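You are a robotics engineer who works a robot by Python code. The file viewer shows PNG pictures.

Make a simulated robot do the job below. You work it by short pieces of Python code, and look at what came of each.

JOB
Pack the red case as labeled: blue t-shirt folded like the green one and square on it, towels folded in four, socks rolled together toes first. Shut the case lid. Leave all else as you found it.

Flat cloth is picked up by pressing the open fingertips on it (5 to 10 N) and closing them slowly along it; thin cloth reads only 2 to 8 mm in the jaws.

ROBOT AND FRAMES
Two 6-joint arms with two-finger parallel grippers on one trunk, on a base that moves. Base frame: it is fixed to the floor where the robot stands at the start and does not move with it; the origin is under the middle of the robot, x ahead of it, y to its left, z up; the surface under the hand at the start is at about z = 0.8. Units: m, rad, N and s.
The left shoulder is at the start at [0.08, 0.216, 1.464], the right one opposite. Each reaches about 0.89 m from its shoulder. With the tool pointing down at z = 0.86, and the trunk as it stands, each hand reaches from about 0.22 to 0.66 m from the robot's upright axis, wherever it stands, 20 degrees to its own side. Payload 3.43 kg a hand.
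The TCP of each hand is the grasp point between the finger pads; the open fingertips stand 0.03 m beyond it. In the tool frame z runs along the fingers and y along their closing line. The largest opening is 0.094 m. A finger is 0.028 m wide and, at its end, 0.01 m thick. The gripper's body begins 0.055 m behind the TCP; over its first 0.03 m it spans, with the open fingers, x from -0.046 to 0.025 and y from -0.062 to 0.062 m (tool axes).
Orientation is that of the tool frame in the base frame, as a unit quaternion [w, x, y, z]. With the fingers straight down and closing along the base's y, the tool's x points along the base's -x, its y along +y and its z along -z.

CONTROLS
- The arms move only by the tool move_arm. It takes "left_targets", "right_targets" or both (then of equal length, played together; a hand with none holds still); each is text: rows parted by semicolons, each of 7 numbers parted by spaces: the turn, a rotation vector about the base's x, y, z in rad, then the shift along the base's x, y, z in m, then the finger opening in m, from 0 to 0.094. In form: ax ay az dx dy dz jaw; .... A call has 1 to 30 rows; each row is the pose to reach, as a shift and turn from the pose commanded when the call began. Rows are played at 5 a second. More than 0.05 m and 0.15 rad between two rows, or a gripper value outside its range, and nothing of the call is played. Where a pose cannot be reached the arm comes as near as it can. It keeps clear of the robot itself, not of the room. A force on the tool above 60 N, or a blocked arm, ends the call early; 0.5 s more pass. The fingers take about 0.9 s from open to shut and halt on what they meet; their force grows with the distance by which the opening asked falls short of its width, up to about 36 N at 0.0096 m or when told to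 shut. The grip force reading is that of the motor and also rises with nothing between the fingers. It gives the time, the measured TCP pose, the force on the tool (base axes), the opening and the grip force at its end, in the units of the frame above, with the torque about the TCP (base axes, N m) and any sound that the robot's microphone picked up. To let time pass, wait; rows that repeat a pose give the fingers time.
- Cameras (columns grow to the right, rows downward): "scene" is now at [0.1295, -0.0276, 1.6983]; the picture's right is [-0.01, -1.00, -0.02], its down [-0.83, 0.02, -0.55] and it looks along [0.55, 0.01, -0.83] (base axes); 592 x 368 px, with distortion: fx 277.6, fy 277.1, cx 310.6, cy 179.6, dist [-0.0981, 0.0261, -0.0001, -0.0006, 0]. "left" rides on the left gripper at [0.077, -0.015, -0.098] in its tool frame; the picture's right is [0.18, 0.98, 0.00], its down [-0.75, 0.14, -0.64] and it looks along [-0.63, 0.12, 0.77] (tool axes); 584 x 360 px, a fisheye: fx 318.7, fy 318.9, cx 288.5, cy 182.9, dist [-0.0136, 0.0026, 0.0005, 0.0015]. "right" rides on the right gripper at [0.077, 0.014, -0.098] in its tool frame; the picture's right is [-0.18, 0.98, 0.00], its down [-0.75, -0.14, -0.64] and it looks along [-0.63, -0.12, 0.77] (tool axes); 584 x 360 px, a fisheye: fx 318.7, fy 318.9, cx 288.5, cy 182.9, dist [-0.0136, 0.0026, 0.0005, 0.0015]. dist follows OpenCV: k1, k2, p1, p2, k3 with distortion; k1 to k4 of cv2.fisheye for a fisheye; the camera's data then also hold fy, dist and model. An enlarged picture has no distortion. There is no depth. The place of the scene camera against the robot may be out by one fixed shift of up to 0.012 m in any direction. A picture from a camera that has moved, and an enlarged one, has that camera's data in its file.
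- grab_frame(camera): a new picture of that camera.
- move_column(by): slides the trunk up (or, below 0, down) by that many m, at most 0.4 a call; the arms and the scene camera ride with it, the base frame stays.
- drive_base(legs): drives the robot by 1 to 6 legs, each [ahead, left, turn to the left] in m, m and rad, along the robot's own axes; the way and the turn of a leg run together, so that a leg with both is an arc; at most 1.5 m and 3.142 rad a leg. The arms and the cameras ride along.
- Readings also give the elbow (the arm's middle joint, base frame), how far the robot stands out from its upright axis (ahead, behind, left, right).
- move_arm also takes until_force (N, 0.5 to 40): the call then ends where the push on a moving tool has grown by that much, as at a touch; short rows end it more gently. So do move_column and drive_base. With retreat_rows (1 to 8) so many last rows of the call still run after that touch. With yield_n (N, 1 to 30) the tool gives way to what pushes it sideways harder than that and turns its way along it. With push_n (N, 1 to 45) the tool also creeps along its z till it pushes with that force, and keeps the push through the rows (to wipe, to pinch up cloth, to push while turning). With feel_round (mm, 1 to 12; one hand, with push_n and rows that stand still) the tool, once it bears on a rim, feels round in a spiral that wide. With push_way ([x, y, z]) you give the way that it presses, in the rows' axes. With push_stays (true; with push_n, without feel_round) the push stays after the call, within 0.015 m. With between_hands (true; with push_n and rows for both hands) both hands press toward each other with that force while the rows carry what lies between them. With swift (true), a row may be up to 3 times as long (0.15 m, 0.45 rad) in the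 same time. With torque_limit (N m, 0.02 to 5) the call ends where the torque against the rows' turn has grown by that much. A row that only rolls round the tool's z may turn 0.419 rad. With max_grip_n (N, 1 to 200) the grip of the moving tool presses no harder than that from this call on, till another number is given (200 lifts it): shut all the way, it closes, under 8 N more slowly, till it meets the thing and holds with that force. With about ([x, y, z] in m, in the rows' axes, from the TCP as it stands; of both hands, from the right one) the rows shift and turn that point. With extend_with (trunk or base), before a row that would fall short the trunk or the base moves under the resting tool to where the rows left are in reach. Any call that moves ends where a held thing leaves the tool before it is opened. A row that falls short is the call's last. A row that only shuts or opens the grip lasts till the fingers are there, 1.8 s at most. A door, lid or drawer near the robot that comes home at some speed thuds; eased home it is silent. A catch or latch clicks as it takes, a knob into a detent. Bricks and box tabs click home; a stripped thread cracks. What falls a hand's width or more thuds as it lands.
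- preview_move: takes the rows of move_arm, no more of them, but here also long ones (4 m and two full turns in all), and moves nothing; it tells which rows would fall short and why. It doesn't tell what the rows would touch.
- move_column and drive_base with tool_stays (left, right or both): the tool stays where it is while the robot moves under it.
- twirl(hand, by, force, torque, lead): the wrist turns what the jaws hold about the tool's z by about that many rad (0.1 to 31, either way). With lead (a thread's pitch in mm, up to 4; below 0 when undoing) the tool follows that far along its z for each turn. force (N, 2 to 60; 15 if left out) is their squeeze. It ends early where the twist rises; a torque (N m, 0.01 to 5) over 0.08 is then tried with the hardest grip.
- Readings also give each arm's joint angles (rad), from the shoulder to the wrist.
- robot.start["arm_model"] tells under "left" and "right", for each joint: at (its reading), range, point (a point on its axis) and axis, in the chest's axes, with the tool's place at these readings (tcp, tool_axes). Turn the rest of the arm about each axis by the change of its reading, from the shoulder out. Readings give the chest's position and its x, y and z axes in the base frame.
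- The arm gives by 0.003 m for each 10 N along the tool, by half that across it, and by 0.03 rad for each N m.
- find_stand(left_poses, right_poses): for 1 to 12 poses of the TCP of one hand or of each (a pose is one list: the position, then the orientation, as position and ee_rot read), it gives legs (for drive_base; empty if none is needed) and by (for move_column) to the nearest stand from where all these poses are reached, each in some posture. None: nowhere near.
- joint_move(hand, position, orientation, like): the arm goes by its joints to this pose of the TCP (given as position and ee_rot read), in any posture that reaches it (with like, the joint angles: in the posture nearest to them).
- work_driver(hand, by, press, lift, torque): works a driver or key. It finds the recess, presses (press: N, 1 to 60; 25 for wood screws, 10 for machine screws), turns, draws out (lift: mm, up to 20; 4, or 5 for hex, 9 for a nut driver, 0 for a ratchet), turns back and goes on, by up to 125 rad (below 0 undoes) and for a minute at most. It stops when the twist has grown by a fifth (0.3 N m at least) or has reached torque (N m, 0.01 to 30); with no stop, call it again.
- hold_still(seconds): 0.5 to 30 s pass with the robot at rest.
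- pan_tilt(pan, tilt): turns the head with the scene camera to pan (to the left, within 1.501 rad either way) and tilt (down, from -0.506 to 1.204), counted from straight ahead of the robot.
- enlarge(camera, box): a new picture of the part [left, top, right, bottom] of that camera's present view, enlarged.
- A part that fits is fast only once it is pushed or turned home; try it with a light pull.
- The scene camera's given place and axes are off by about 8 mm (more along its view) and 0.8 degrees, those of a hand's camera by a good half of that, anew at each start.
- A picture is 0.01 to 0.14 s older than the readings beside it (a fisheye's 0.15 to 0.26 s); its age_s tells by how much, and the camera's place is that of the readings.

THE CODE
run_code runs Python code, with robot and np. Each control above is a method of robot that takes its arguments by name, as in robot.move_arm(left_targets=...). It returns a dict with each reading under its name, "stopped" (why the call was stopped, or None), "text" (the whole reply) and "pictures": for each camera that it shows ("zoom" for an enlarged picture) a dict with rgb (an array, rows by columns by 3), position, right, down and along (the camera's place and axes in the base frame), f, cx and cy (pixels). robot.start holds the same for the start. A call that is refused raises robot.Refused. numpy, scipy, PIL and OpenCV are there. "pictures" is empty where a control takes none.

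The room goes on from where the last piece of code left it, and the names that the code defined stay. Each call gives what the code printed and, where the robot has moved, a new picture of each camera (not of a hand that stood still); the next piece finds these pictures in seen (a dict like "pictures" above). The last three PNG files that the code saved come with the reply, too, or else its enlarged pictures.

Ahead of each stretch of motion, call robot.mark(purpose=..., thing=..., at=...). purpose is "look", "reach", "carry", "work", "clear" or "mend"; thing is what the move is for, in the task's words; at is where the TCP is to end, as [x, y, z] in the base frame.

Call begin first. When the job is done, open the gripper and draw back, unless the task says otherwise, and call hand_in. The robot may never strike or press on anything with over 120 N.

Request:
begin()

```text
The code runs in /workdir/runs/start0.
time: 0.0
left_position: [0.4502, 0.0968, 1.0017]
left_ee_rot: [0.0, 0.0, 1.0, 0.001]
left_contact_force: [0.0, 0.0, 0.0]
left_torque: [0.0, 0.0, 0.0]
left_width: 0.094
left_finger_force: 0.1
left_joint angles: [-0.272, 0.089, 0.0, 1.915, 0.012, -1.99, 0.278]
left_elbow: [0.146, 0.197, 1.106]
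right_position: [0.4937, -0.2679, 1.0005]
right_ee_rot: [0.0, 0.0, 1.0, 0.001]
right_contact_force: [0.0, 0.0, 0.0]
right_torque: [0.0, 0.0, 0.0]
right_width: 0.094
right_finger_force: 0.1
right_joint angles: [0.084, 0.175, 0.0, 1.82, -0.014, -1.984, -0.089]
right_elbow: [0.179, -0.224, 1.113]
trunk travel left (down, up): [-0.795, 0.045]
robot x, y, heading: [-0.0002, -0.0015, 0.004]
stands out: [0.54, 0.33, 0.3, 0.33]
chest position: [0.0135, -0.023, 1.4672]
chest axes: [[1.0, 0.0001, -0.0092], [0.0, 0.9999, 0.0157], [0.0092, -0.0157, 0.9998]]
head pan, tilt: [-0.012, 0.974]
at 0 s; pictures: scene, right, left
```

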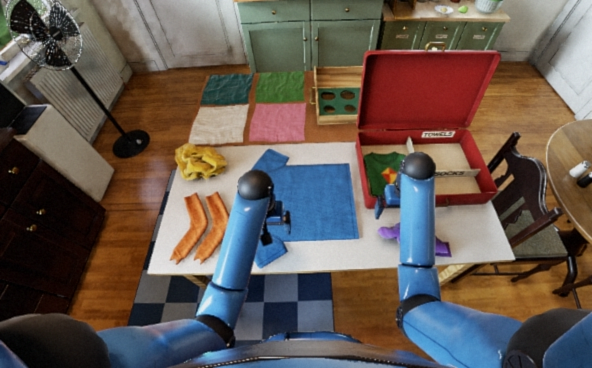

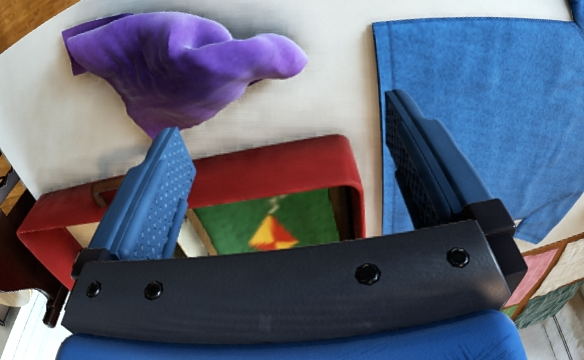

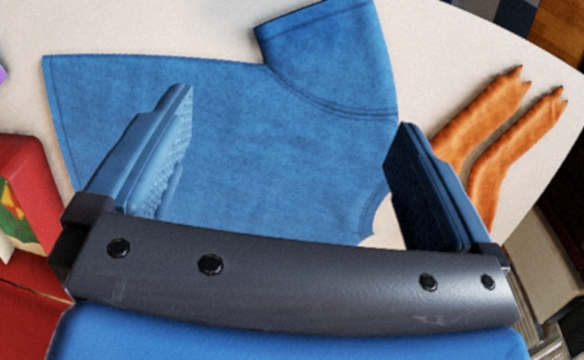

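```python
print(robot.start.keys())
print(robot.start['arm_model'])
p=robot.start['pictures']
for k in p: print(k,{a:b for a,b in p[k].items() if a!='rgb'})
r=robot.enlarge(camera='scene',box=[340,100,520,220])
r=robot.enlarge(camera='scene',box=[170,55,370,160])
r=robot.enlarge(camera='scene',box=[140,135,380,285])
```

```text
dict_keys(['stopped', 'text', 'time', 'left_position', 'left_ee_rot', 'left_contact_force', 'left_torque', 'left_width', 'left_finger_force', 'left_joint angles', 'left_elbow', 'right_position', 'right_ee_rot', 'right_contact_force', 'right_torque', 'right_width', 'right_finger_force', 'right_joint angles', 'right_elbow', 'trunk travel left (down, up)', 'robot x, y, heading', 'stands out', 'chest position', 'chest axes', 'head pan, tilt', 'pictures', 'arm_model'])
{'left': {'at': [-0.27262, 0.08866, 0.0, 1.91445, 0.01169, -1.9902, 0.27821], 'range': [[-1.8675, 1.8675], [-1.15192, 2.16421], [0.0, 0.0], [0.03491, 2.56563], [-2.86234, 2.86234], [-2.00713, 2.00713], [-3.00197, 3.00197]], 'point': [[0.0656, 0.2401, 0.0952], [0.0665, 0.2385, -0.0067], [0.0768, 0.2342, -0.1149], [0.1362, 0.2143, -0.3635], [0.2399, 0.1855, -0.3531], [0.4279, 0.1341, -0.2601], [0.4292, 0.132, -0.33]], 'axis': [[-0.0092, 0.0157, 0.9998], [-0.2694, -0.9629, 0.0126], [0.0, 0.0, 0.0], [-0.2694, -0.9629, 0.0126], [-0.8705, 0.2379, -0.4308], [-0.2743, -0.9614, 0.0232], [-0.0187, 0.0295, 0.9994]], 'slides': [False, False, False, False, False, False, False], 'tcp': [0.4318, 0.128, -0.4649], 'tool_axes': [[-0.9998, -0.0008, -0.0187], [-0.0003, 0.9996, -0.0295], [0.0187, -0.0295, -0.9994]]}, 'right': {'at': [0.08378, 0.17453, 0.0, 1.8209, -0.01361, -1.98531, -0.08849], 'range': [[-1.8675, 1.8675], [-1.15192, 2.16421], [0.0, 0.0], [0.03491, 2.56563], [-2.86234, 2.86234], [-2.00713,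 2.00713], [-3.00197, 3.00197]], 'point': [[0.0655, -0.1911, 0.1019], [0.0665, -0.1927, 0.0001], [0.0863, -0.1959, -0.1068], [0.1688, -0.2065, -0.3493], [0.2761, -0.2154, -0.34], [0.4714, -0.2305, -0.249], [0.4726, -0.2325, -0.319]], 'axis': [[0.0092, -0.0157, -0.9998], [-0.0839, -0.9964, 0.0149], [0.0, 0.0, 0.0], [-0.0839, -0.9964, 0.0149], [0.9041, -0.0698, 0.4216], [-0.0896, -0.9956, 0.0273], [0.0183, -0.029, -0.9994]], 'slides': [False, False, False, False, False, False, False], 'tcp': [0.4751, -0.2364, -0.4539], 'tool_axes': [[-0.9998, 0.0006, -0.0183], [0.0012, 0.9996, -0.029], [0.0183, -0.029, -0.9994]]}}
scene {'position': array([ 0.1295, -0.0276,  1.6983]), 'right': array([-0.0117, -0.9998, -0.0156]), 'down': array([-0.8321,  0.0184, -0.5544]), 'along': array([ 0.5546,  0.0065, -0.8321]), 'f': 277.6, 'cx': 310.6, 'cy': 179.6, 'fy': 277.1, 'dist': array([-0.0981,  0.0261, -0.0001, -0.0006,  0.    ]), 'model': 'radial', 'age_s': 0.05}
right {'position': array([ 0.4159, -0.2529,  1.0985]), 'right': array([0.186 , 0.9826, 0.0031]), 'down': array([ 0.7532, -0.1447,  0.6417]), 'along': array([ 0.631 , -0.1169, -0.7669]), 'f': 318.7, 'cx': 288.5, 'cy': 182.9, 'fy': 318.9, 'dist': array([-0.0136,  0.0026,  0.0005,  0.0015]), 'model': 'fisheye', 'age_s': 0.197}
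left {'position': array([0.3732, 0.0821, 1.0986]), 'right': array([-0.1836,  0.983 ,  0.0025]), 'down': array([0.7534, 0.139 , 0.6427]), 'along': array([ 0.6314,  0.1199, -0.7661]), 'f': 318.7, 'cx': 288.5, 'cy': 182.9, 'fy': 318.9, 'dist': array([-0.0136,  0.0026,  0.0005,  0.0015]), 'model': 'fisheye', 'age_s': 0.179}
at 0 s; pictures: 002_zoom.png, 003_zoom.png, 004_zoom.png
```

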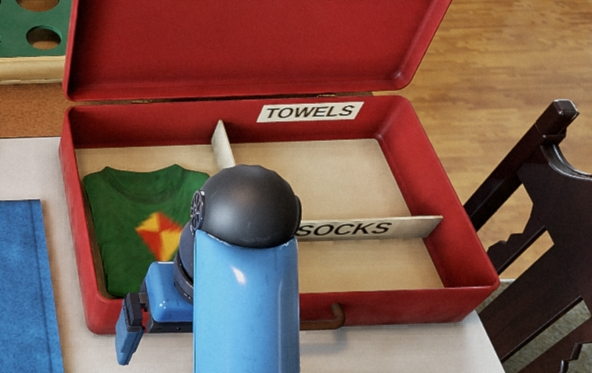

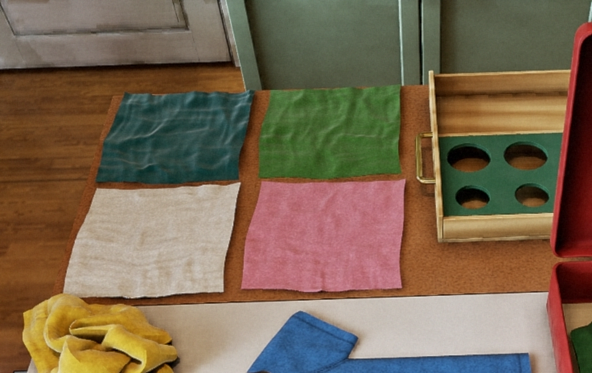

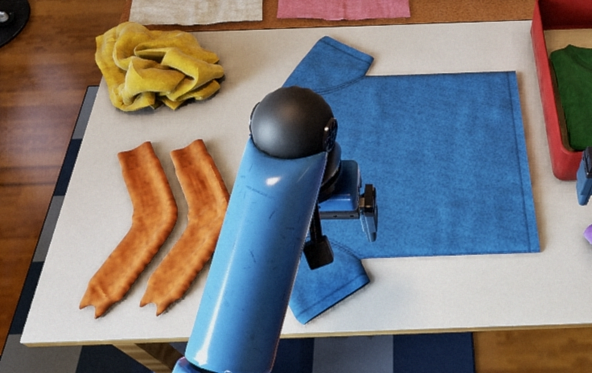

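```python
r=robot.enlarge(camera='scene',box=[165,135,245,190])
r=robot.enlarge(camera='scene',box=[355,195,475,270])
r=robot.enlarge(camera='scene',box=[350,135,430,215])
```

```text
at 0 s; pictures: 005_zoom.png, 006_zoom.png, 007_zoom.png
```

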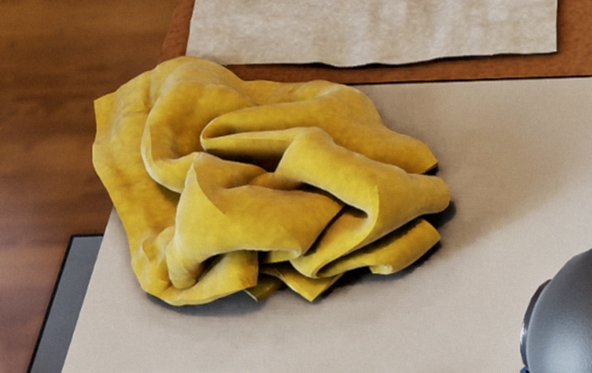

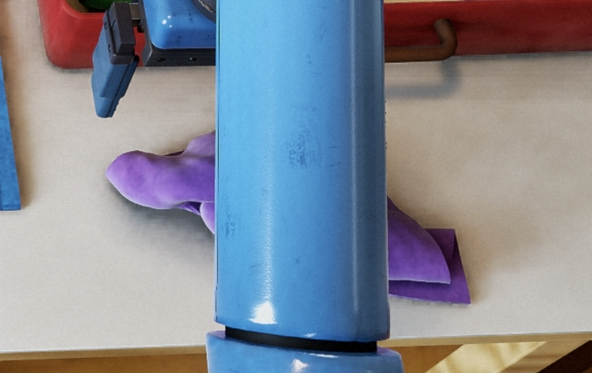

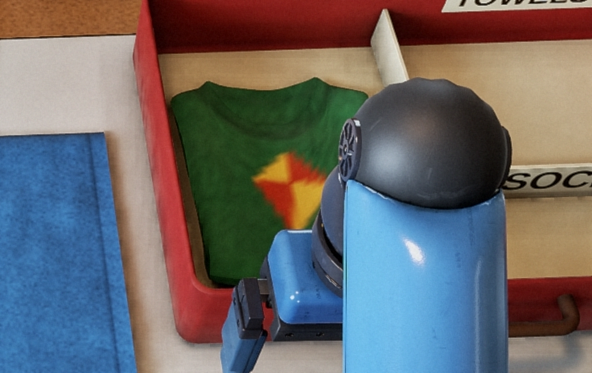

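```python
r=robot.enlarge(camera='right',box=[40,0,330,170])
r=robot.enlarge(camera='left',box=[400,40,584,240])
r=robot.enlarge(camera='scene',box=[340,20,540,150])
```

```text
at 0 s; pictures: 008_zoom.png, 009_zoom.png, 010_zoom.png
```

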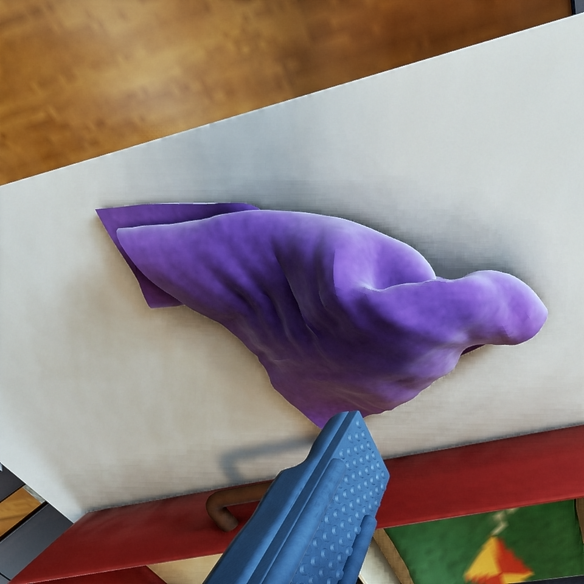

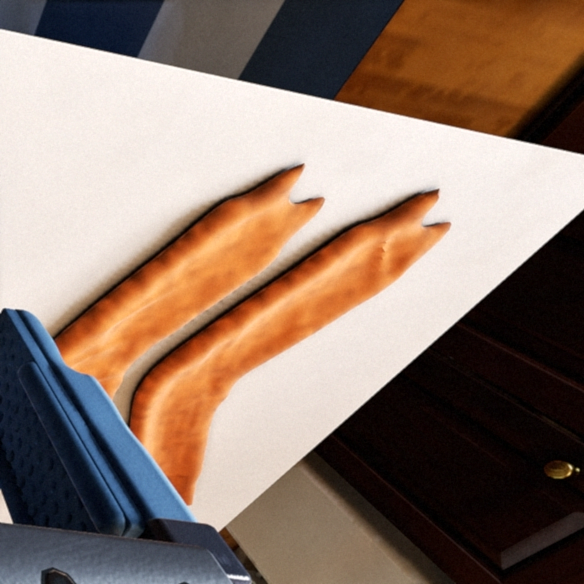

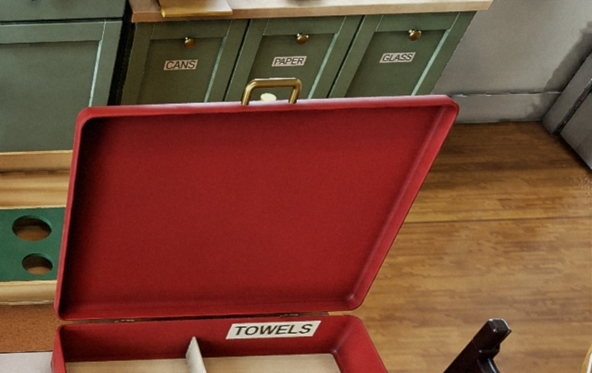

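```python
import cv2, json
from PIL import Image
from scipy.spatial.transform import Rotation as Rot
np.set_printoptions(precision=4,suppress=True,linewidth=160)
def ray(p,u,v):
    K=np.array([[p['f'],0,p['cx']],[0,p.get('fy',p['f']),p['cy']],[0,0,1.]])
    pt=np.array([[[u,v]]],float)
    if p.get('dist') is None: x,y=(u-p['cx'])/p['f'],(v-p['cy'])/p.get('fy',p['f'])
    elif p.get('model')=='fisheye': x,y=cv2.fisheye.undistortPoints(pt,K,np.array(p['dist'][:4],float))[0,0]
    else: x,y=cv2.undistortPointsIter(pt,K,np.array(p['dist'],float),None,None,(3,50,1e-9))[0,0]
    d=np.array(p['along'])+x*np.array(p['right'])+y*np.array(p['down'])
    return d/np.linalg.norm(d)
def bp(p,u,v,z=0.8):
    d=ray(p,u,v); o=np.array(p['position']); return o+d*(z-o[2])/d[2]
def proj(p,X):
    X=np.atleast_2d(np.array(X,float)); R=np.array([p['right'],p['down'],p['along']])
    c=(X-np.array(p['position']))@R.T
    K=np.array([[p['f'],0,p['cx']],[0,p.get('fy',p['f']),p['cy']],[0,0,1.]])
    if p.get('dist') is None: return np.c_[p['f']*c[:,0]/c[:,2]+p['cx'],K[1,1]*c[:,1]/c[:,2]+p['cy']]
    if p.get('model')=='fisheye':
        r=np.hypot(c[:,0],c[:,1])+1e-12; th=np.arctan2(r,c[:,2]); k=p['dist']
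        td=th*(1+k[0]*th**2+k[1]*th**4+k[2]*th**6+k[3]*th**8)
        return np.c_[K[0,0]*td*c[:,0]/r+K[0,2],K[1,1]*td*c[:,1]/r+K[1,2]]
    x=c[:,0]/c[:,2];y=c[:,1]/c[:,2];k1,k2,p1,p2,k3=p['dist'];r2=x*x+y*y
    f=1+k1*r2+k2*r2**2+k3*r2**3
    u=K[0,0]*(x*f+2*p1*x*y+p2*(r2+2*x*x))+K[0,2]; v=K[1,1]*(y*f+p1*(r2+2*y*y)+2*p2*x*y)+K[1,2]
    bad=(r2>4)|(c[:,2]<=0); u[bad]=-1e4
    return np.c_[u,v]
def tri(obs):
    A=np.zeros((3,3));b=np.zeros(3)
    for p,u,v in obs:
        d=ray(p,u,v);M=np.eye(3)-np.outer(d,d);A+=M;b+=M@np.array(p['position'])
    X=np.linalg.solve(A,b)
    return X,[float(np.linalg.norm(np.cross(X-np.array(p['position']),ray(p,u,v)))) for p,u,v in obs]
def ortho(p,xr,yr,z=0.8,res=0.001,name=None,grid=0.05):
    # top view: up is +x, left is +y
    xs=np.arange(xr[1],xr[0],-res); ys=np.arange(yr[1],yr[0],-res)
    Y,X=np.meshgrid(ys,xs)
    uv=proj(p,np.c_[X.ravel(),Y.ravel(),np.full(X.size,z)]).astype(np.float32)
    im=cv2.remap(np.ascontiguousarray(p['rgb']),uv[:,0].reshape(X.shape),uv[:,1].reshape(X.shape),cv2.INTER_CUBIC)
    out=im.copy()
    if grid:
        ov=out.copy()
        for x in np.arange(np.ceil(xr[0]/grid)*grid,xr[1],grid):
            r=int(round((xr[1]-x)/res)); cv2.line(ov,(0,r),(out.shape[1],r),(0,0,0),1)
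        for y in np.arange(np.ceil(yr[0]/grid)*grid,yr[1],grid):
            c=int(round((yr[1]-y)/res)); cv2.line(ov,(c,0),(c,out.shape[0]),(0,0,0),1)
        out=cv2.addWeighted(out,0.75,ov,0.25,0)
        for x in np.arange(np.ceil(xr[0]/grid)*grid,xr[1],grid):
            r=int(round((xr[1]-x)/res)); cv2.putText(out,'%.2f'%x,(0,r-2),0,0.4,(255,0,255),1)
        for y in np.arange(np.ceil(yr[0]/grid)*grid,yr[1],grid):
            c=int(round((yr[1]-y)/res)); cv2.putText(out,'%.2f'%y,(c-14,12),0,0.4,(255,0,255),1)
    if name: Image.fromarray(out).save(name)
    return im
S0=robot.start['pictures']['scene'];L0=robot.start['pictures']['left'];R0=robot.start['pictures']['right']
_=ortho(S0,(0.2,1.5),(-0.9,0.7),res=0.0015,name='o.png',grid=0.1)
def zoom(cam,box): return robot.enlarge(camera=cam,box=list(box))['pictures']['zoom']
z1=zoom('scene',[185,98,255,148]); z2=zoom('scene',[240,68,312,148])
Image.fromarray(z1['rgb']).save('z1.png');Image.fromarray(z2['rgb']).save('z2.png')
print({a:b for a,b in z1.items() if a!='rgb'})
```

```text
{'position': array([ 0.1295, -0.0276,  1.6983]), 'right': array([-0.0117, -0.9998, -0.0156]), 'down': array([-0.8321,  0.0184, -0.5544]), 'along': array([ 0.5546,  0.0065, -0.8321]), 'f': 1985.1, 'cx': 957.1, 'cy': 600.5, 'age_s': 0.05}
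at 0 s; pictures: o.png, z1.png, z2.png
```

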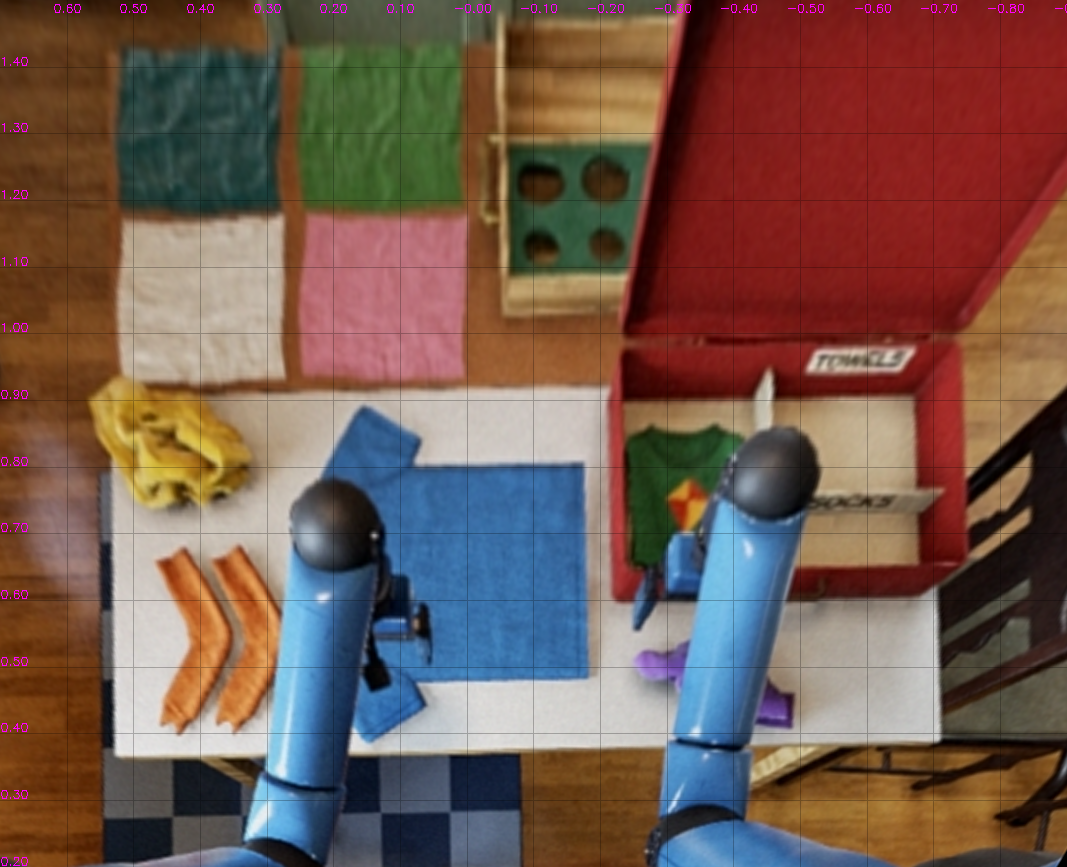

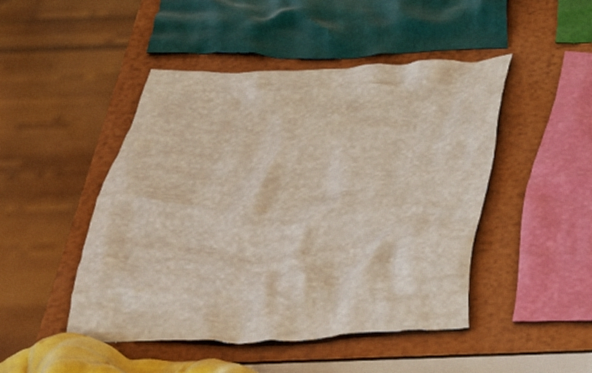

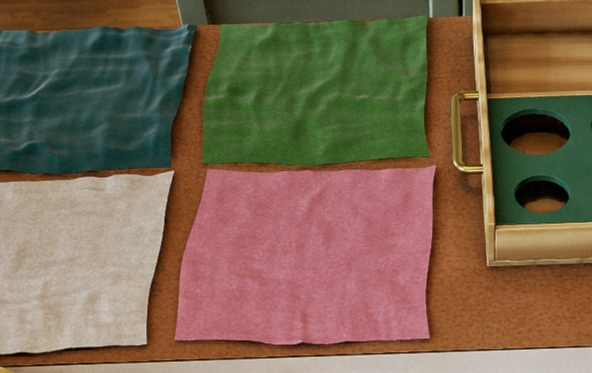

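```python
z=zoom('right',[480,220,584,340]);Image.fromarray(z['rgb']).save('z1.png'); ZR1=z
z=zoom('scene',[195,68,295,110]);Image.fromarray(z['rgb']).save('z2.png')
z=zoom('scene',[300,58,400,135]);Image.fromarray(z['rgb']).save('z3.png')
```

```text
at 0 s; pictures: z1.png, z2.png, z3.png
```

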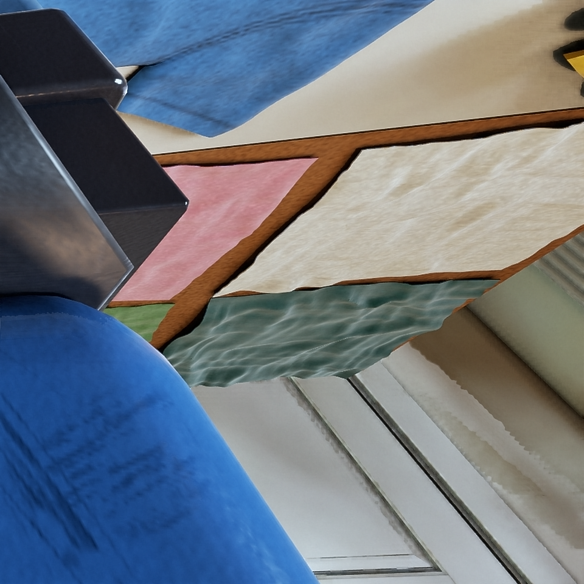

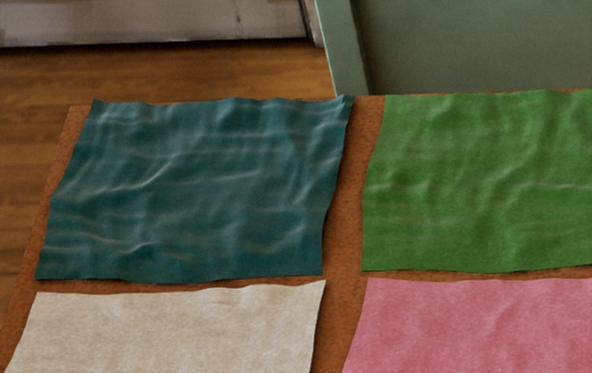

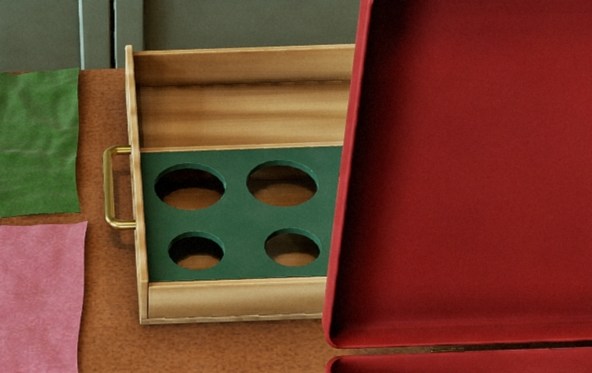

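```python
print(tri([(ZR1,360,148),(z2,146,345)]))
print(tri([(ZR1,318,158),(z2,175,340)]))
print(tri([(ZR1,213,297),(z2,174,171)]))
# shirt hem corner near
zs=zoom('scene',[140,135,380,285])
print(tri([(zs,541,251),(R0,372,23),(L0,43,55)]))
print(tri([(zs,365,283),(L0,254,28)]))
print(tri([(zs,327,37),(ZR1,210,137)]))
z=zoom('scene',[160,185,240,270]);Image.fromarray(z['rgb']).save('z1.png');ZS1=z
z=zoom('right',[180,170,370,270]);Image.fromarray(z['rgb']).save('z2.png');ZR2=z
z=zoom('left',[200,0,440,260]);Image.fromarray(z['rgb']).save('z3.png');ZL1=z
```

```text
(array([0.9314, 0.2675, 0.8067]), [0.0057328380707428244, 0.005732838070742739])
(array([0.9348, 0.2397, 0.8092]), [0.005905712569692209, 0.005905712569692219])
(array([1.1695, 0.2657, 0.8106]), [0.006544156358904784, 0.006544156358904747])
(array([ 0.4834, -0.1855,  0.7985]), [0.000640275188445471, 0.0015351599383829095, 0.0009110816176935049])
(array([0.439 , 0.0641, 0.8048]), [0.0012028836702604672, 0.0012028836702603649])
(array([0.8855, 0.1449, 0.8121]), [0.006439842172513449, 0.006439842172513409])
at 0 s; pictures: z1.png, z2.png, z3.png
```

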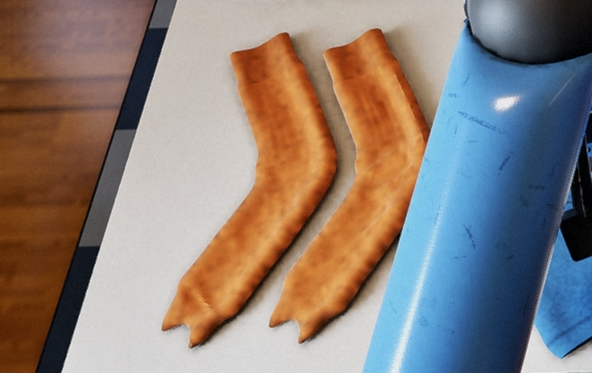

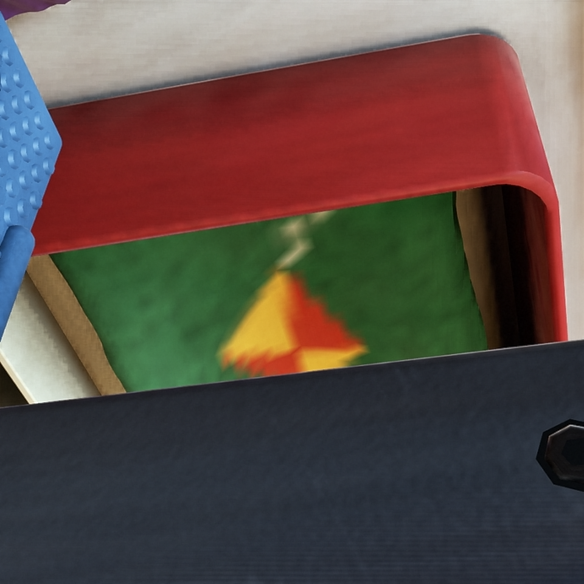

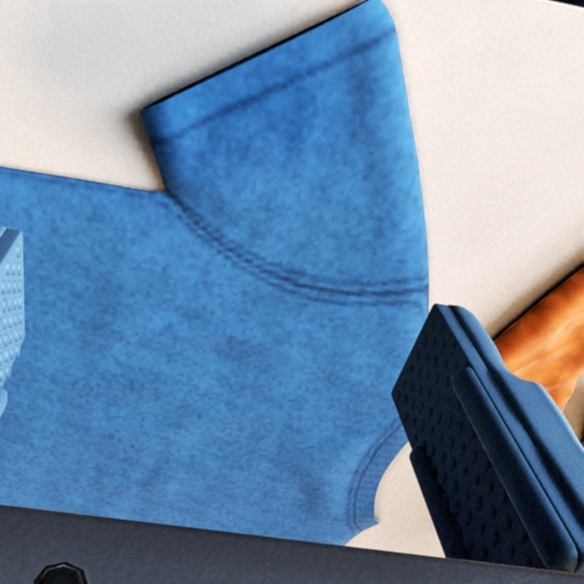

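```python
z=zoom('right',[55,5,155,105]);Image.fromarray(z['rgb']).save('z1.png')
z=zoom('right',[170,5,320,125]);Image.fromarray(z['rgb']).save('z2.png')
z=zoom('scene',[225,98,325,150]);Image.fromarray(z['rgb']).save('z3.png')
```

```text
at 0 s; pictures: z1.png, z2.png, z3.png
```

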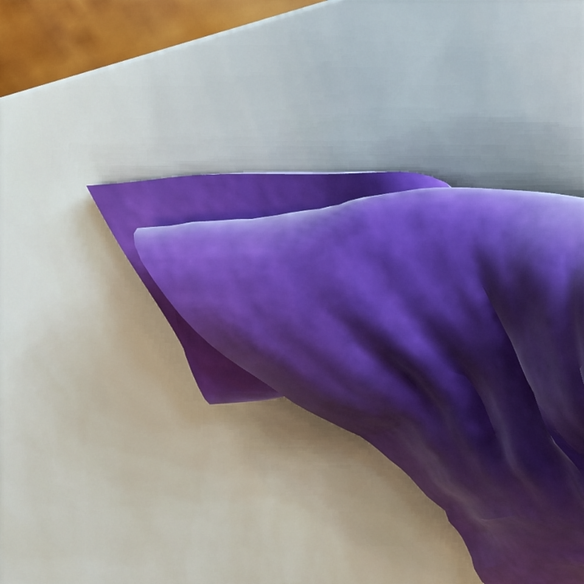

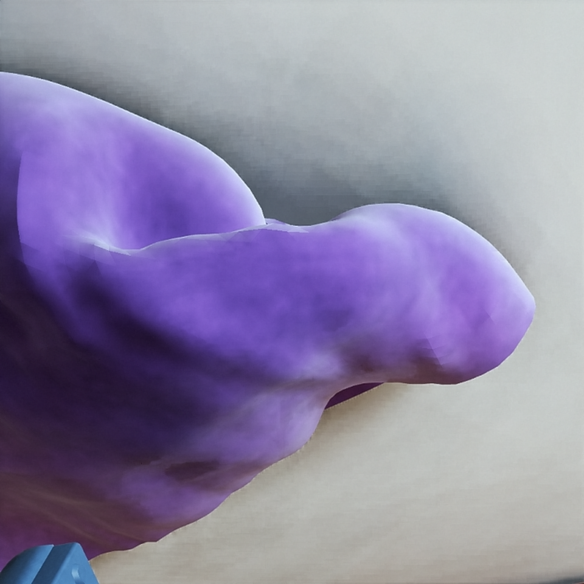

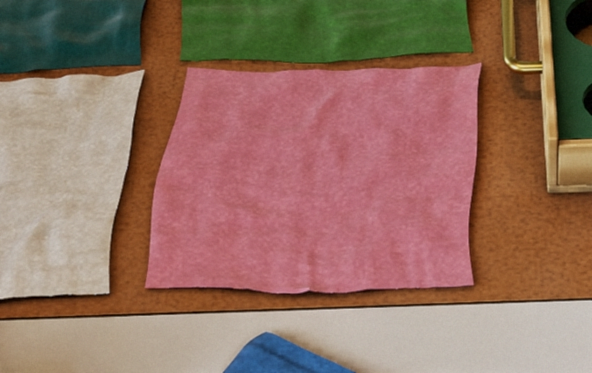

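```python
boxes={'yel':('scene',[160,135,260,195]),'flat1':('scene',[180,98,280,150]),'flat2':('scene',[198,66,310,110]),'sock':('scene',[160,185,240,270]),'pur':('right',[55,5,320,140]),'green':('scene',[350,135,430,215]),'blue':('left',[200,0,440,260])}
A={k:zoom(*v) for k,v in boxes.items()}
r=robot.hold_still(seconds=3)
B={k:zoom(*v) for k,v in boxes.items()}
ims=[]
for k in boxes:
    a=cv2.GaussianBlur(A[k]['rgb'].astype(np.float32),(0,0),1.5);b=cv2.GaussianBlur(B[k]['rgb'].astype(np.float32),(0,0),1.5)
    b*=a.mean()/b.mean()
    d=np.abs(a-b).mean(2); print(k,d.mean(),d.max())
    ims.append(cv2.resize(np.clip(d*20,0,255).astype(np.uint8),(400,300)))
ims.append(ims[0]*0)
Image.fromarray(np.vstack([np.hstack(ims[:4]),np.hstack(ims[4:])])).save('d.png')
```

```text
yel 1.0286682 59.375324
flat1 0.67952895 8.180817
flat2 0.67855674 6.4245896
sock 1.4159422 60.896343
pur 2.801543 162.80156
green 2.1026237 94.8114
blue 2.388309 200.79121
at 3 s; pictures: scene, d.png
```

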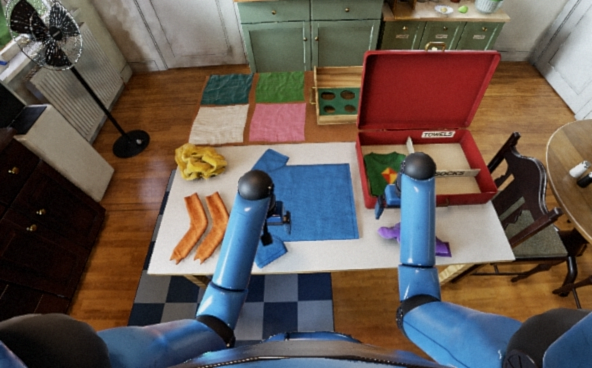

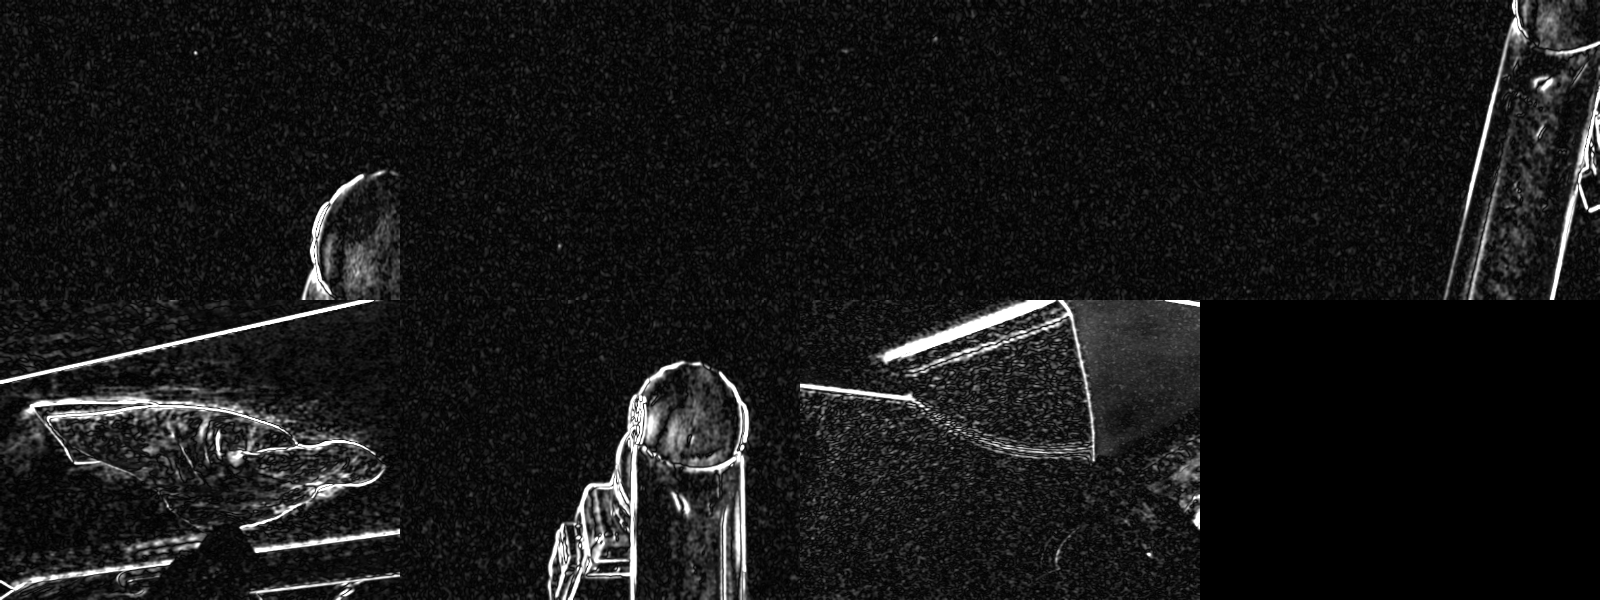

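```python
import time
print(r['text'])
QD=[0,0,1,0]
for P in [[0.66,0.1,0.83],[0.75,0.1,0.83],[0.8,0.1,0.83],[0.87,0.1,0.83],[0.95,0.1,0.83],[1.05,0.1,0.83],[1.17,0.4,0.83],[1.3,0.1,0.83],[1.4,0.4,0.83]]:
    t=time.time()
    try:
        q=robot.find_stand(left_poses=[P+QD]); print(P,q['text'],time.time()-t)
    except Exception as e: print(P,e)
for P in [[0.85,-0.33,0.85],[0.85,-0.56,0.85]]:
    q=robot.find_stand(right_poses=[P+QD]); print(P,q)
```

```text
time: 3.0
left_position: [0.4492, 0.096, 1.0027]
left_ee_rot: [0.0, 0.0, 1.0, 0.002]
left_contact_force: [-0.3, -0.4, 0.4]
left_mean force: [-0.35, -0.49, 0.46]
left_torque: [0.22, -0.01, 0.05]
left_width: 0.094
left_finger_force: 0.1
left_joint angles: [-0.276, 0.087, 0.0, 1.918, 0.01, -1.995, 0.281]
left_elbow: [0.146, 0.197, 1.106]
right_position: [0.4928, -0.2685, 1.0007]
right_ee_rot: [0.0, 0.001, 1.0, 0.002]
right_contact_force: [0.2, 0.0, 0.1]
right_mean force: [0.22, 0.03, 0.07]
right_torque: [0.01, 0.03, 0.04]
right_width: 0.094
right_finger_force: 0.2
right_joint angles: [0.086, 0.173, 0.0, 1.824, -0.012, -1.988, -0.091]
right_elbow: [0.178, -0.224, 1.113]
trunk travel left (down, up): [-0.795, 0.045]
robot x, y, heading: [-0.0002, -0.0015, 0.004]
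stands out: [0.54, 0.33, 0.3, 0.33]
chest position: [0.0135, -0.023, 1.4672]
chest axes: [[1.0, 0.0001, -0.0092], [0.0, 0.9999, 0.0157], [0.0092, -0.0157, 0.9998]]
head pan, tilt: [-0.012, 0.974]
[0.66, 0.1, 0.83] legs: [[0.15, -0.075, 0.0]]
by: -0.1 0.13238096237182617
[0.75, 0.1, 0.83] legs: [[0.225, 0.0, 0.0]]
by: -0.2 0.11462140083312988
[0.8, 0.1, 0.83] legs: [[0.225, -0.075, 0.0]]
by: -0.2 0.15494346618652344
[0.87, 0.1, 0.83] legs: [[0.225, 0.0, 0.0], [0.0, 0.0, -0.524]]
by: -0.2 0.20442724227905273
[0.95, 0.1, 0.83] legs: [[0.225, 0.0, 0.0], [0.0, 0.0, -1.047]]
by: -0.2 0.21075224876403809
[1.05, 0.1, 0.83] legs: [[0.225, 0.0, 0.0], [0.0, 0.0, -1.047]]
by: -0.3 0.20671844482421875
[1.17, 0.4, 0.83] legs: [[0.75, 0.825, 0.0], [0.0, 0.0, -1.047]]
by: -0.2 0.2048642635345459
[1.3, 0.1, 0.83] legs: None
by: None 0.19868206977844238
[1.4, 0.4, 0.83] legs: [[1.2, 0.825, 0.0], [0.0, 0.0, -1.047]]
by: -0.2 0.1878662109375
[0.85, -0.33, 0.85] {'stopped': None, 'text': 'legs: [[0.225, -0.075, 0.0], [0.0, 0.0, 0.262]]\nby: -0.2', 'legs': [[0.225, -0.075, 0.0], [0.0, 0.0, 0.262]], 'by': -0.2, 'pictures': {}}
[0.85, -0.56, 0.85] {'stopped': None, 'text': 'legs: [[0.225, -0.3, 0.0], [0.0, 0.0, 0.262]]\nby: -0.2', 'legs': [[0.225, -0.3, 0.0], [0.0, 0.0, 0.262]], 'by': -0.2, 'pictures': {}}
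at 3 s; pictures: scene
```

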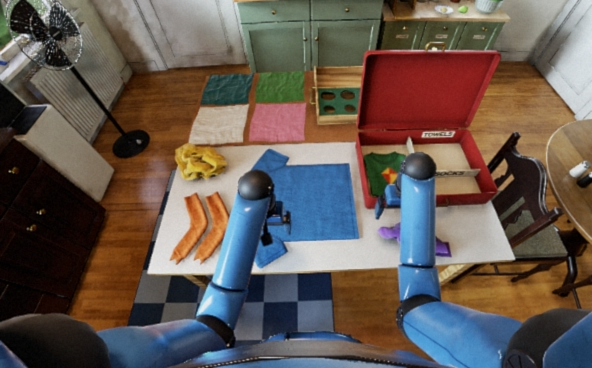

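```python
from scipy.optimize import least_squares
from scipy.spatial.transform import Slerp
AM=robot.start['arm_model']
JI=[0,1,3,4,5,6]
def fk(h,q,allpts=False):
    m=AM[h];R=np.eye(3);t=np.zeros(3);pts=[]
    for i in range(7):
        pts.append(R@np.array(m['point'][i])+t)
        if i==2: continue
        a=np.array(m['axis'][i]);a=a/np.linalg.norm(a);p=np.array(m['point'][i])
        Ri=Rot.from_rotvec(a*(q[i]-m['at'][i])).as_matrix()
        t=t+R@(p-Ri@p);R=R@Ri
    P=R@np.array(m['tcp'])+t;Rt=R@np.array(m['tool_axes']).T
    return (P,Rt,pts) if allpts else (P,Rt)
ST={'r':r}
def chest(r=None):
    r=r or ST['r']; return np.array(r['chest position']),np.array(r['chest axes']).T
def chest_at(bx,by,hd,dz):
    c0=np.array([0.0137,-0.0215,1.4672+dz]);C0=np.array(robot.start['chest axes']).T
    Rz=Rot.from_rotvec([0,0,hd-0.004]).as_matrix()
    return Rz@c0+np.array([bx,by,0]),Rz@C0
def ik(h,P,R,q0=None,ch=None):
    c,C=ch or chest(); Pc=C.T@(np.array(P)-c);Rc=C.T@R
    q0=np.array(q0 if q0 is not None else ST['r'][h+'_joint angles'],float)
    lo=np.array([AM[h]['range'][i][0] for i in JI]);hi=np.array([AM[h]['range'][i][1] for i in JI])
    def f(x):
        q=np.zeros(7);q[JI]=x;p,Rt=fk(h,q)
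        return np.r_[p-Pc,0.2*Rot.from_matrix(Rt@Rc.T).as_rotvec()]
    s=least_squares(f,np.clip(q0[JI],lo+1e-4,hi-1e-4),bounds=(lo,hi),xtol=1e-5,ftol=1e-6,max_nfev=40)
    q=np.zeros(7);q[JI]=s.x
    return q,float(np.linalg.norm(s.fun)),float(min((s.x-lo).min(),(hi-s.x).min()))
def q2R(q): return Rot.from_quat([q[1],q[2],q[3],q[0]]).as_matrix()
def R2q(R): x=Rot.from_matrix(R).as_quat(); return [x[3],x[0],x[1],x[2]]
RD=q2R([0,0,1,0])
def ori(yaw=0,tilt=0,az=0):
    # tool down turned by yaw (deg, about z), then fingers leaned by tilt (deg) toward azimuth az (deg)
    a=np.radians(az); ax=np.array([np.sin(a),-np.cos(a),0.])
    return Rot.from_rotvec(ax*np.radians(tilt)).as_matrix()@Rot.from_rotvec([0,0,np.radians(yaw)]).as_matrix()@RD
print(ori(0,30,0)[:,2],ori(-90)[:,0],ori(90)[:,0])
c,C=chest()
for h in ['left','right']:
    P,Rt,pts=fk(h,r[h+'_joint angles'],True);print(C@P+c,r[h+'_position'],[C@x+c for x in pts])
a=ortho(L0,(0.35,0.95),(-0.25,0.55),z=0.803,name='o1.png')
b=ortho(zs,(0.35,0.95),(-0.25,0.55),z=0.803,name='o2.png')
b=ortho(R0,(0.35,0.95),(-0.7,0.1),z=0.803,name='o3.png')
```

```text
[ 0.5    0.    -0.866] [-0.  1.  0.] [-0. -1.  0.]
[0.4394 0.1118 1.0009] [0.4492, 0.096, 1.0027] [array([0.08  , 0.2156, 1.5655]), array([0.0799, 0.2156, 1.4636]), array([0.0891, 0.213 , 1.3553]), array([0.1457, 0.1969, 1.1058]), array([0.2494, 0.1676, 1.115 ]), array([0.4379, 0.1142, 1.2058]), array([0.4384, 0.1134, 1.1358])]
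[ 0.4835 -0.2527  1.0056] [0.4928, -0.2685, 1.0007] [array([ 0.0799, -0.2157,  1.5655]), array([ 0.08  , -0.2157,  1.4637]), array([ 0.0987, -0.2172,  1.3565]), array([ 0.1785, -0.2242,  1.113 ]), array([ 0.2859, -0.2334,  1.1214]), array([ 0.4818, -0.2504,  1.2106]), array([ 0.4823, -0.2511,  1.1406])]
at 3 s; pictures: o1.png, o2.png, o3.png
```

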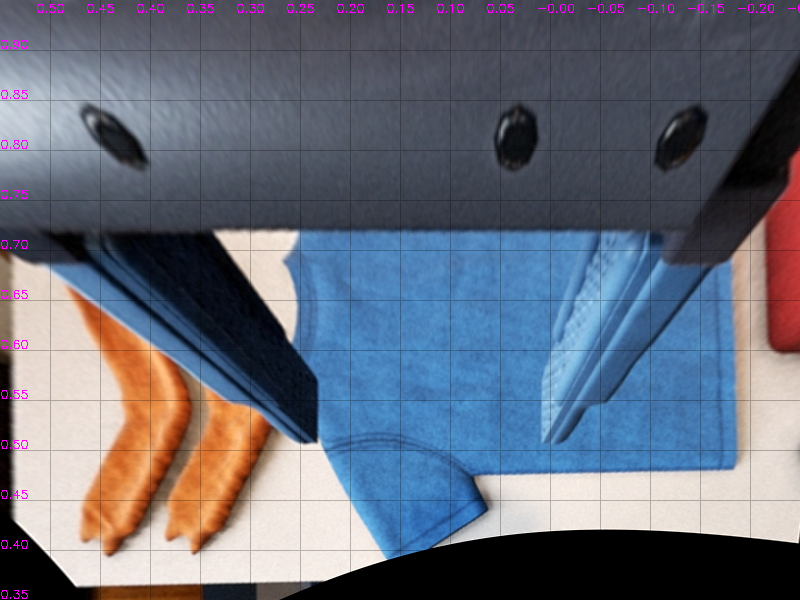

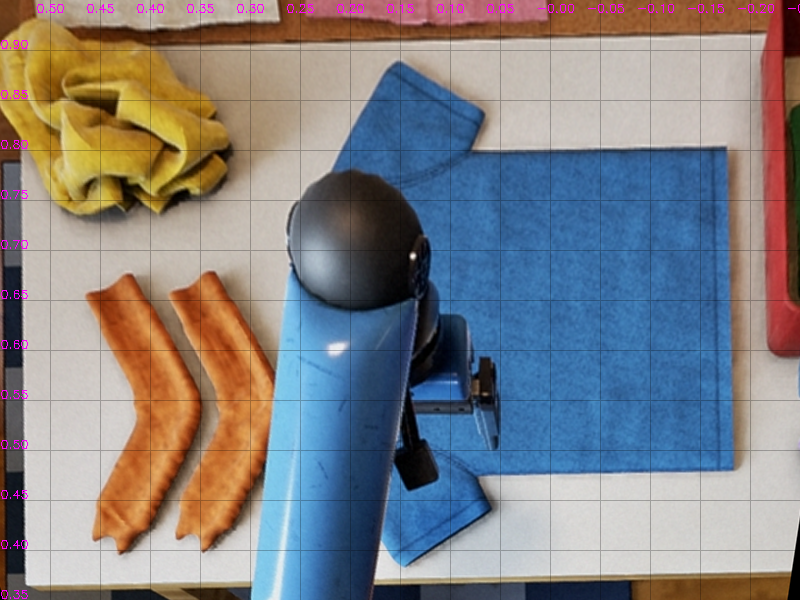

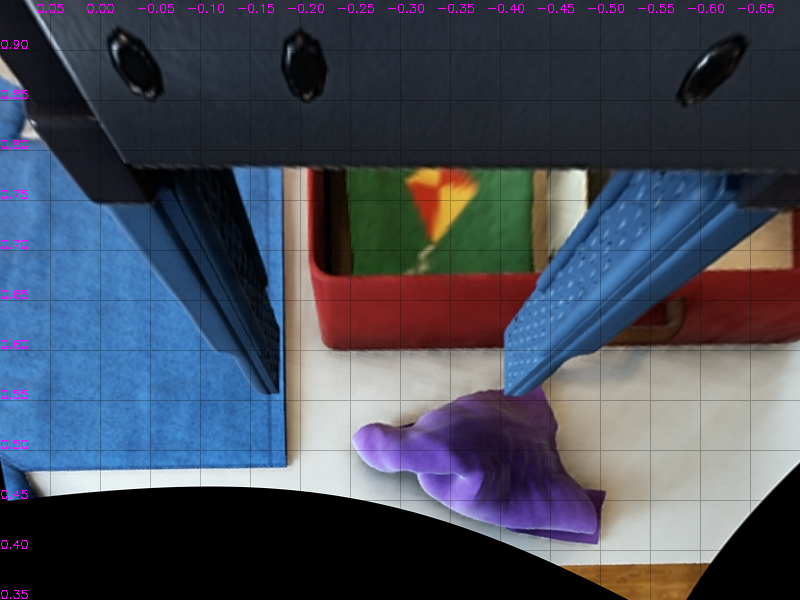

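```python
def tipP(tip,R): return np.array(tip,float)-0.03*R[:,2]
def chk(h,poses,ch,q0=None,verbose=False):
    q=q0 if q0 is not None else ST['r'][h+'_joint angles'];out=[]
    for P,R in poses:
        q,e,m=ik(h,np.array(P)+np.array([-0.009,0.015,0]),R,q,ch);out.append((round(e,3),round(m,2)))
        if verbose: print(np.round(P,3),q,round(e,4))
    return out
def tp(x,y,z,yaw=0,tilt=0,az=0): R=ori(yaw,tilt,az);return tipP([x,y,z],R),R
Lp=[tp(.41,.14,.86,-90),tp(.41,.14,.8,-90),tp(.55,.14,.92,-90),tp(.70,.14,.82,-90,40,180),tp(.865,.145,.85,-90),tp(.865,.145,.8,-90),tp(.73,.14,.92,-90),tp(.59,.14,.82,-90,40,0)]
Rp=[tp(.50,-.16,.86,90),tp(.50,-.16,.8,90),tp(.55,-.16,.87,90),tp(.61,-.16,.82,90,40,180),tp(.78,-.16,.85,90),tp(.78,-.16,.8,90),tp(.73,-.16,.87,90),tp(.67,-.16,.82,90,40,0)]
for bx in [0.1,0.16,0.22]:
  for dz in [-0.05,-0.1,-0.15]:
    ch=chest_at(bx,0,0,dz);print(bx,dz,'L',chk('left',Lp,ch),'\n      R',chk('right',Rp,ch))
```

```text
0.1 -0.05 L [(0.0, 0.21), (0.0, 0.4), (0.0, 0.0), (0.069, 0.18), (0.052, 0.18), (0.071, 0.18), (0.057, 0.0), (0.174, 0.0)] 
      R [(0.0, 0.18), (0.0, 0.37), (0.0, 0.16), (0.018, 0.18), (0.0, 0.39), (0.017, 0.18), (0.039, 0.0), (0.14, 0.0)]
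0.1 -0.1 L [(0.0, 0.04), (0.0, 0.24), (0.028, 0.0), (0.051, 0.18), (0.036, 0.18), (0.052, 0.18), (0.07, 0.0), (0.207, 0.0)] 
      R [(0.0, 0.02), (0.0, 0.21), (0.0, 0.0), (0.0, 0.11), (0.0, 0.46), (0.0, 0.39), (0.0, 0.24), (0.0, 0.83)]
0.1 -0.15 L [(0.019, 0.0), (0.0, 0.08), (0.055, 0.0), (0.035, 0.18), (0.022, 0.18), (0.036, 0.18), (0.081, 0.0), (0.236, 0.0)] 
      R [(0.024, 0.0), (0.0, 0.05), (0.028, 0.0), (0.018, 0.0), (0.0, 0.29), (0.0, 0.46), (0.0, 0.1), (0.0, 0.68)]
0.16 -0.05 L [(0.0, 0.28), (0.0, 0.46), (0.003, 0.0), (0.034, 0.18), (0.012, 0.18), (0.031, 0.18), (0.095, 0.0), (0.188, 0.0)] 
      R [(0.0, 0.19), (0.0, 0.38), (0.0, 0.15), (0.0, 0.03), (0.0, 0.44), (0.0, 0.63), (0.0, 0.27), (0.0, 0.84)]
0.16 -0.1 L [(0.0, 0.11), (0.0, 0.31), (0.03, 0.0), (0.015, 0.18), (0.0, 0.46), (0.012, 0.18), (0.109, 0.0), (0.221, 0.0)] 
      R [(0.0, 0.03), (0.0, 0.22), (0.003, 0.0), (0.031, 0.0), (0.0, 0.28), (0.0, 0.44), (0.0, 0.13), (0.0, 0.67)]
0.16 -0.15 L [(0.01, 0.0), (0.0, 0.14), (0.056, 0.0), (0.0, 0.0), (0.0, 0.38), (0.0, 0.46), (0.033, 0.0), (0.0, 0.35)] 
      R [(0.023, 0.0), (0.0, 0.06), (0.03, 0.0), (0.054, 0.0), (0.07, 0.0), (0.056, 0.0), (0.107, 0.0), (0.225, 0.0)]
0.22 -0.05 L [(0.0, 0.24), (0.0, 0.44), (0.0, 0.0), (0.0, 0.23), (0.0, 0.5), (0.0, 0.52), (0.0, 0.05), (0.0, 0.58)] 
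      R [(0.0, 0.24), (0.0, 0.42), (0.0, 0.16), (0.026, 0.0), (0.0, 0.32), (0.0, 0.48), (0.0, 0.2), (0.0, 0.71)]
0.22 -0.1 L [(0.0, 0.08), (0.0, 0.27), (0.027, 0.0), (0.014, 0.0), (0.0, 0.33), (0.0, 0.5), (0.02, 0.0), (0.0, 0.42)] 
      R [(0.0, 0.07), (0.0, 0.27), (0.001, 0.0), (0.069, 0.0), (0.0, 0.17), (0.0, 0.32), (0.0, 0.05), (0.0, 0.55)]
0.22 -0.15 L [(0.017, 0.0), (0.0, 0.11), (0.052, 0.0), (0.039, 0.0), (0.0, 0.18), (0.0, 0.33), (0.047, 0.0), (0.0, 0.26)] 
      R [(0.016, 0.0), (0.0, 0.1), (0.027, 0.0), (0.106, 0.0), (0.0, 0.02), (0.0, 0.17), (0.019, 0.0), (0.0, 0.39)]
at 3 s; pictures: none, as the robot has not moved
```

```python
LOG=[]
def upd(r,show=True):
    if 'left_position' in r: ST['r']=r
    if show: brief(r)
    return r
def brief(r):
    s='t=%.1f stop=%s'%(r['time'],r['stopped'])
    for h in ['left','right']:
        R=q2R(r[h+'_ee_rot'])
        s+='\n %s p=%s tip=%s F=%s w=%.4f g=%.1f q=%s'%(h[0],np.array(r[h+'_position']),np.array(r[h+'_position'])+0.03*R[:,2],r[h+'_contact_force'],r[h+'_width'],r[h+'_finger_force'],np.round(r[h+'_joint angles'],2))
    print(s)
    for line in r['text'].split('\n'):
        if not line.startswith(('left_','right_','time','trunk travel','robot x','stands out','chest','head pan')): print('  >',line)
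def frames():
    return {c:robot.grab_frame(camera=c)['pictures'][c] for c in ['scene','left','right']}
robot.mark(purpose='reach',thing='blue t-shirt',at=[0.41,0.14,0.83])
t=time.time()
r=upd(robot.drive_base(legs=[[0.15,0,0]]));print(time.time()-t,r['robot x, y, heading'],r['chest position'])
F1=frames()
```

```text
t=5.6 stop=None
 l p=[0.5999 0.0947 1.0022] tip=[0.5998 0.0948 0.9722] F=[0.1, 0.8, -0.5] w=0.0940 g=0.0 q=[-0.28  0.09  0.    1.92  0.01 -2.    0.28]
 r p=[ 0.6425 -0.27    1.0002] tip=[ 0.6424 -0.2699  0.9702] F=[0.5, -0.6, 0.9] w=0.0940 g=0.0 q=[ 0.09  0.17  0.    1.82 -0.01 -1.99 -0.09]
1.8255722522735596 [0.1481, -0.0031, -0.002] [0.1643, -0.0232, 1.4672]
at 6 s; pictures: scene, right, left
```

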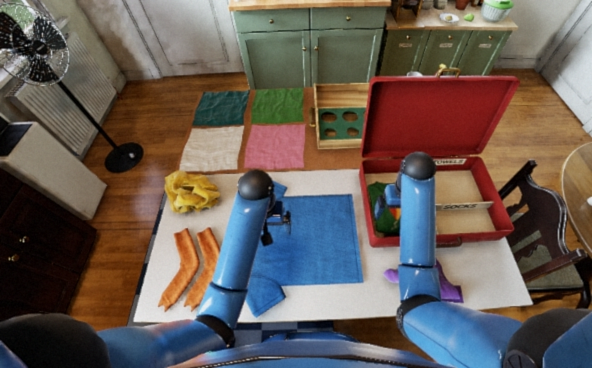

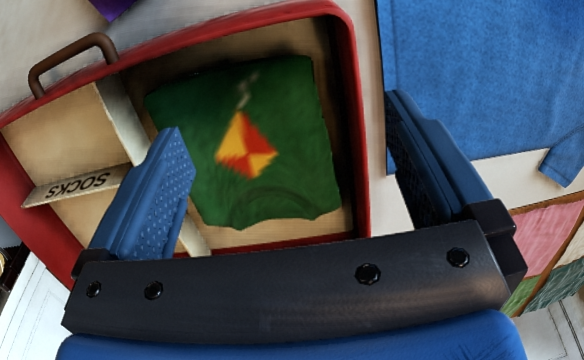

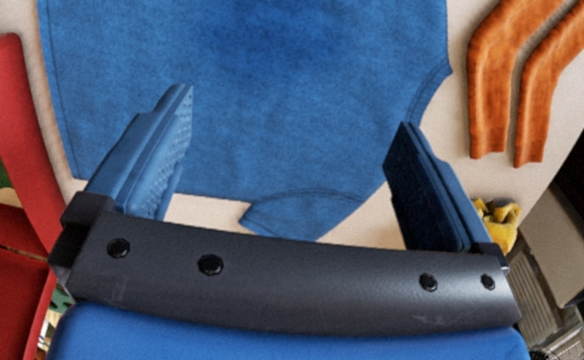

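```python
ZG=zoom('right',[120,10,380,260]);Image.fromarray(ZG['rgb']).save('z1.png')
_=ortho(F1['right'],(0.5,1.0),(-0.72,-0.15),z=0.815,res=0.0007,name='o1.png')
ZY=zoom('scene',[155,160,235,220]);Image.fromarray(ZY['rgb']).save('z2.png')
ZC1=zoom('scene',[345,140,525,260])
```

```text
at 6 s; pictures: z1.png, o1.png, z2.png
```

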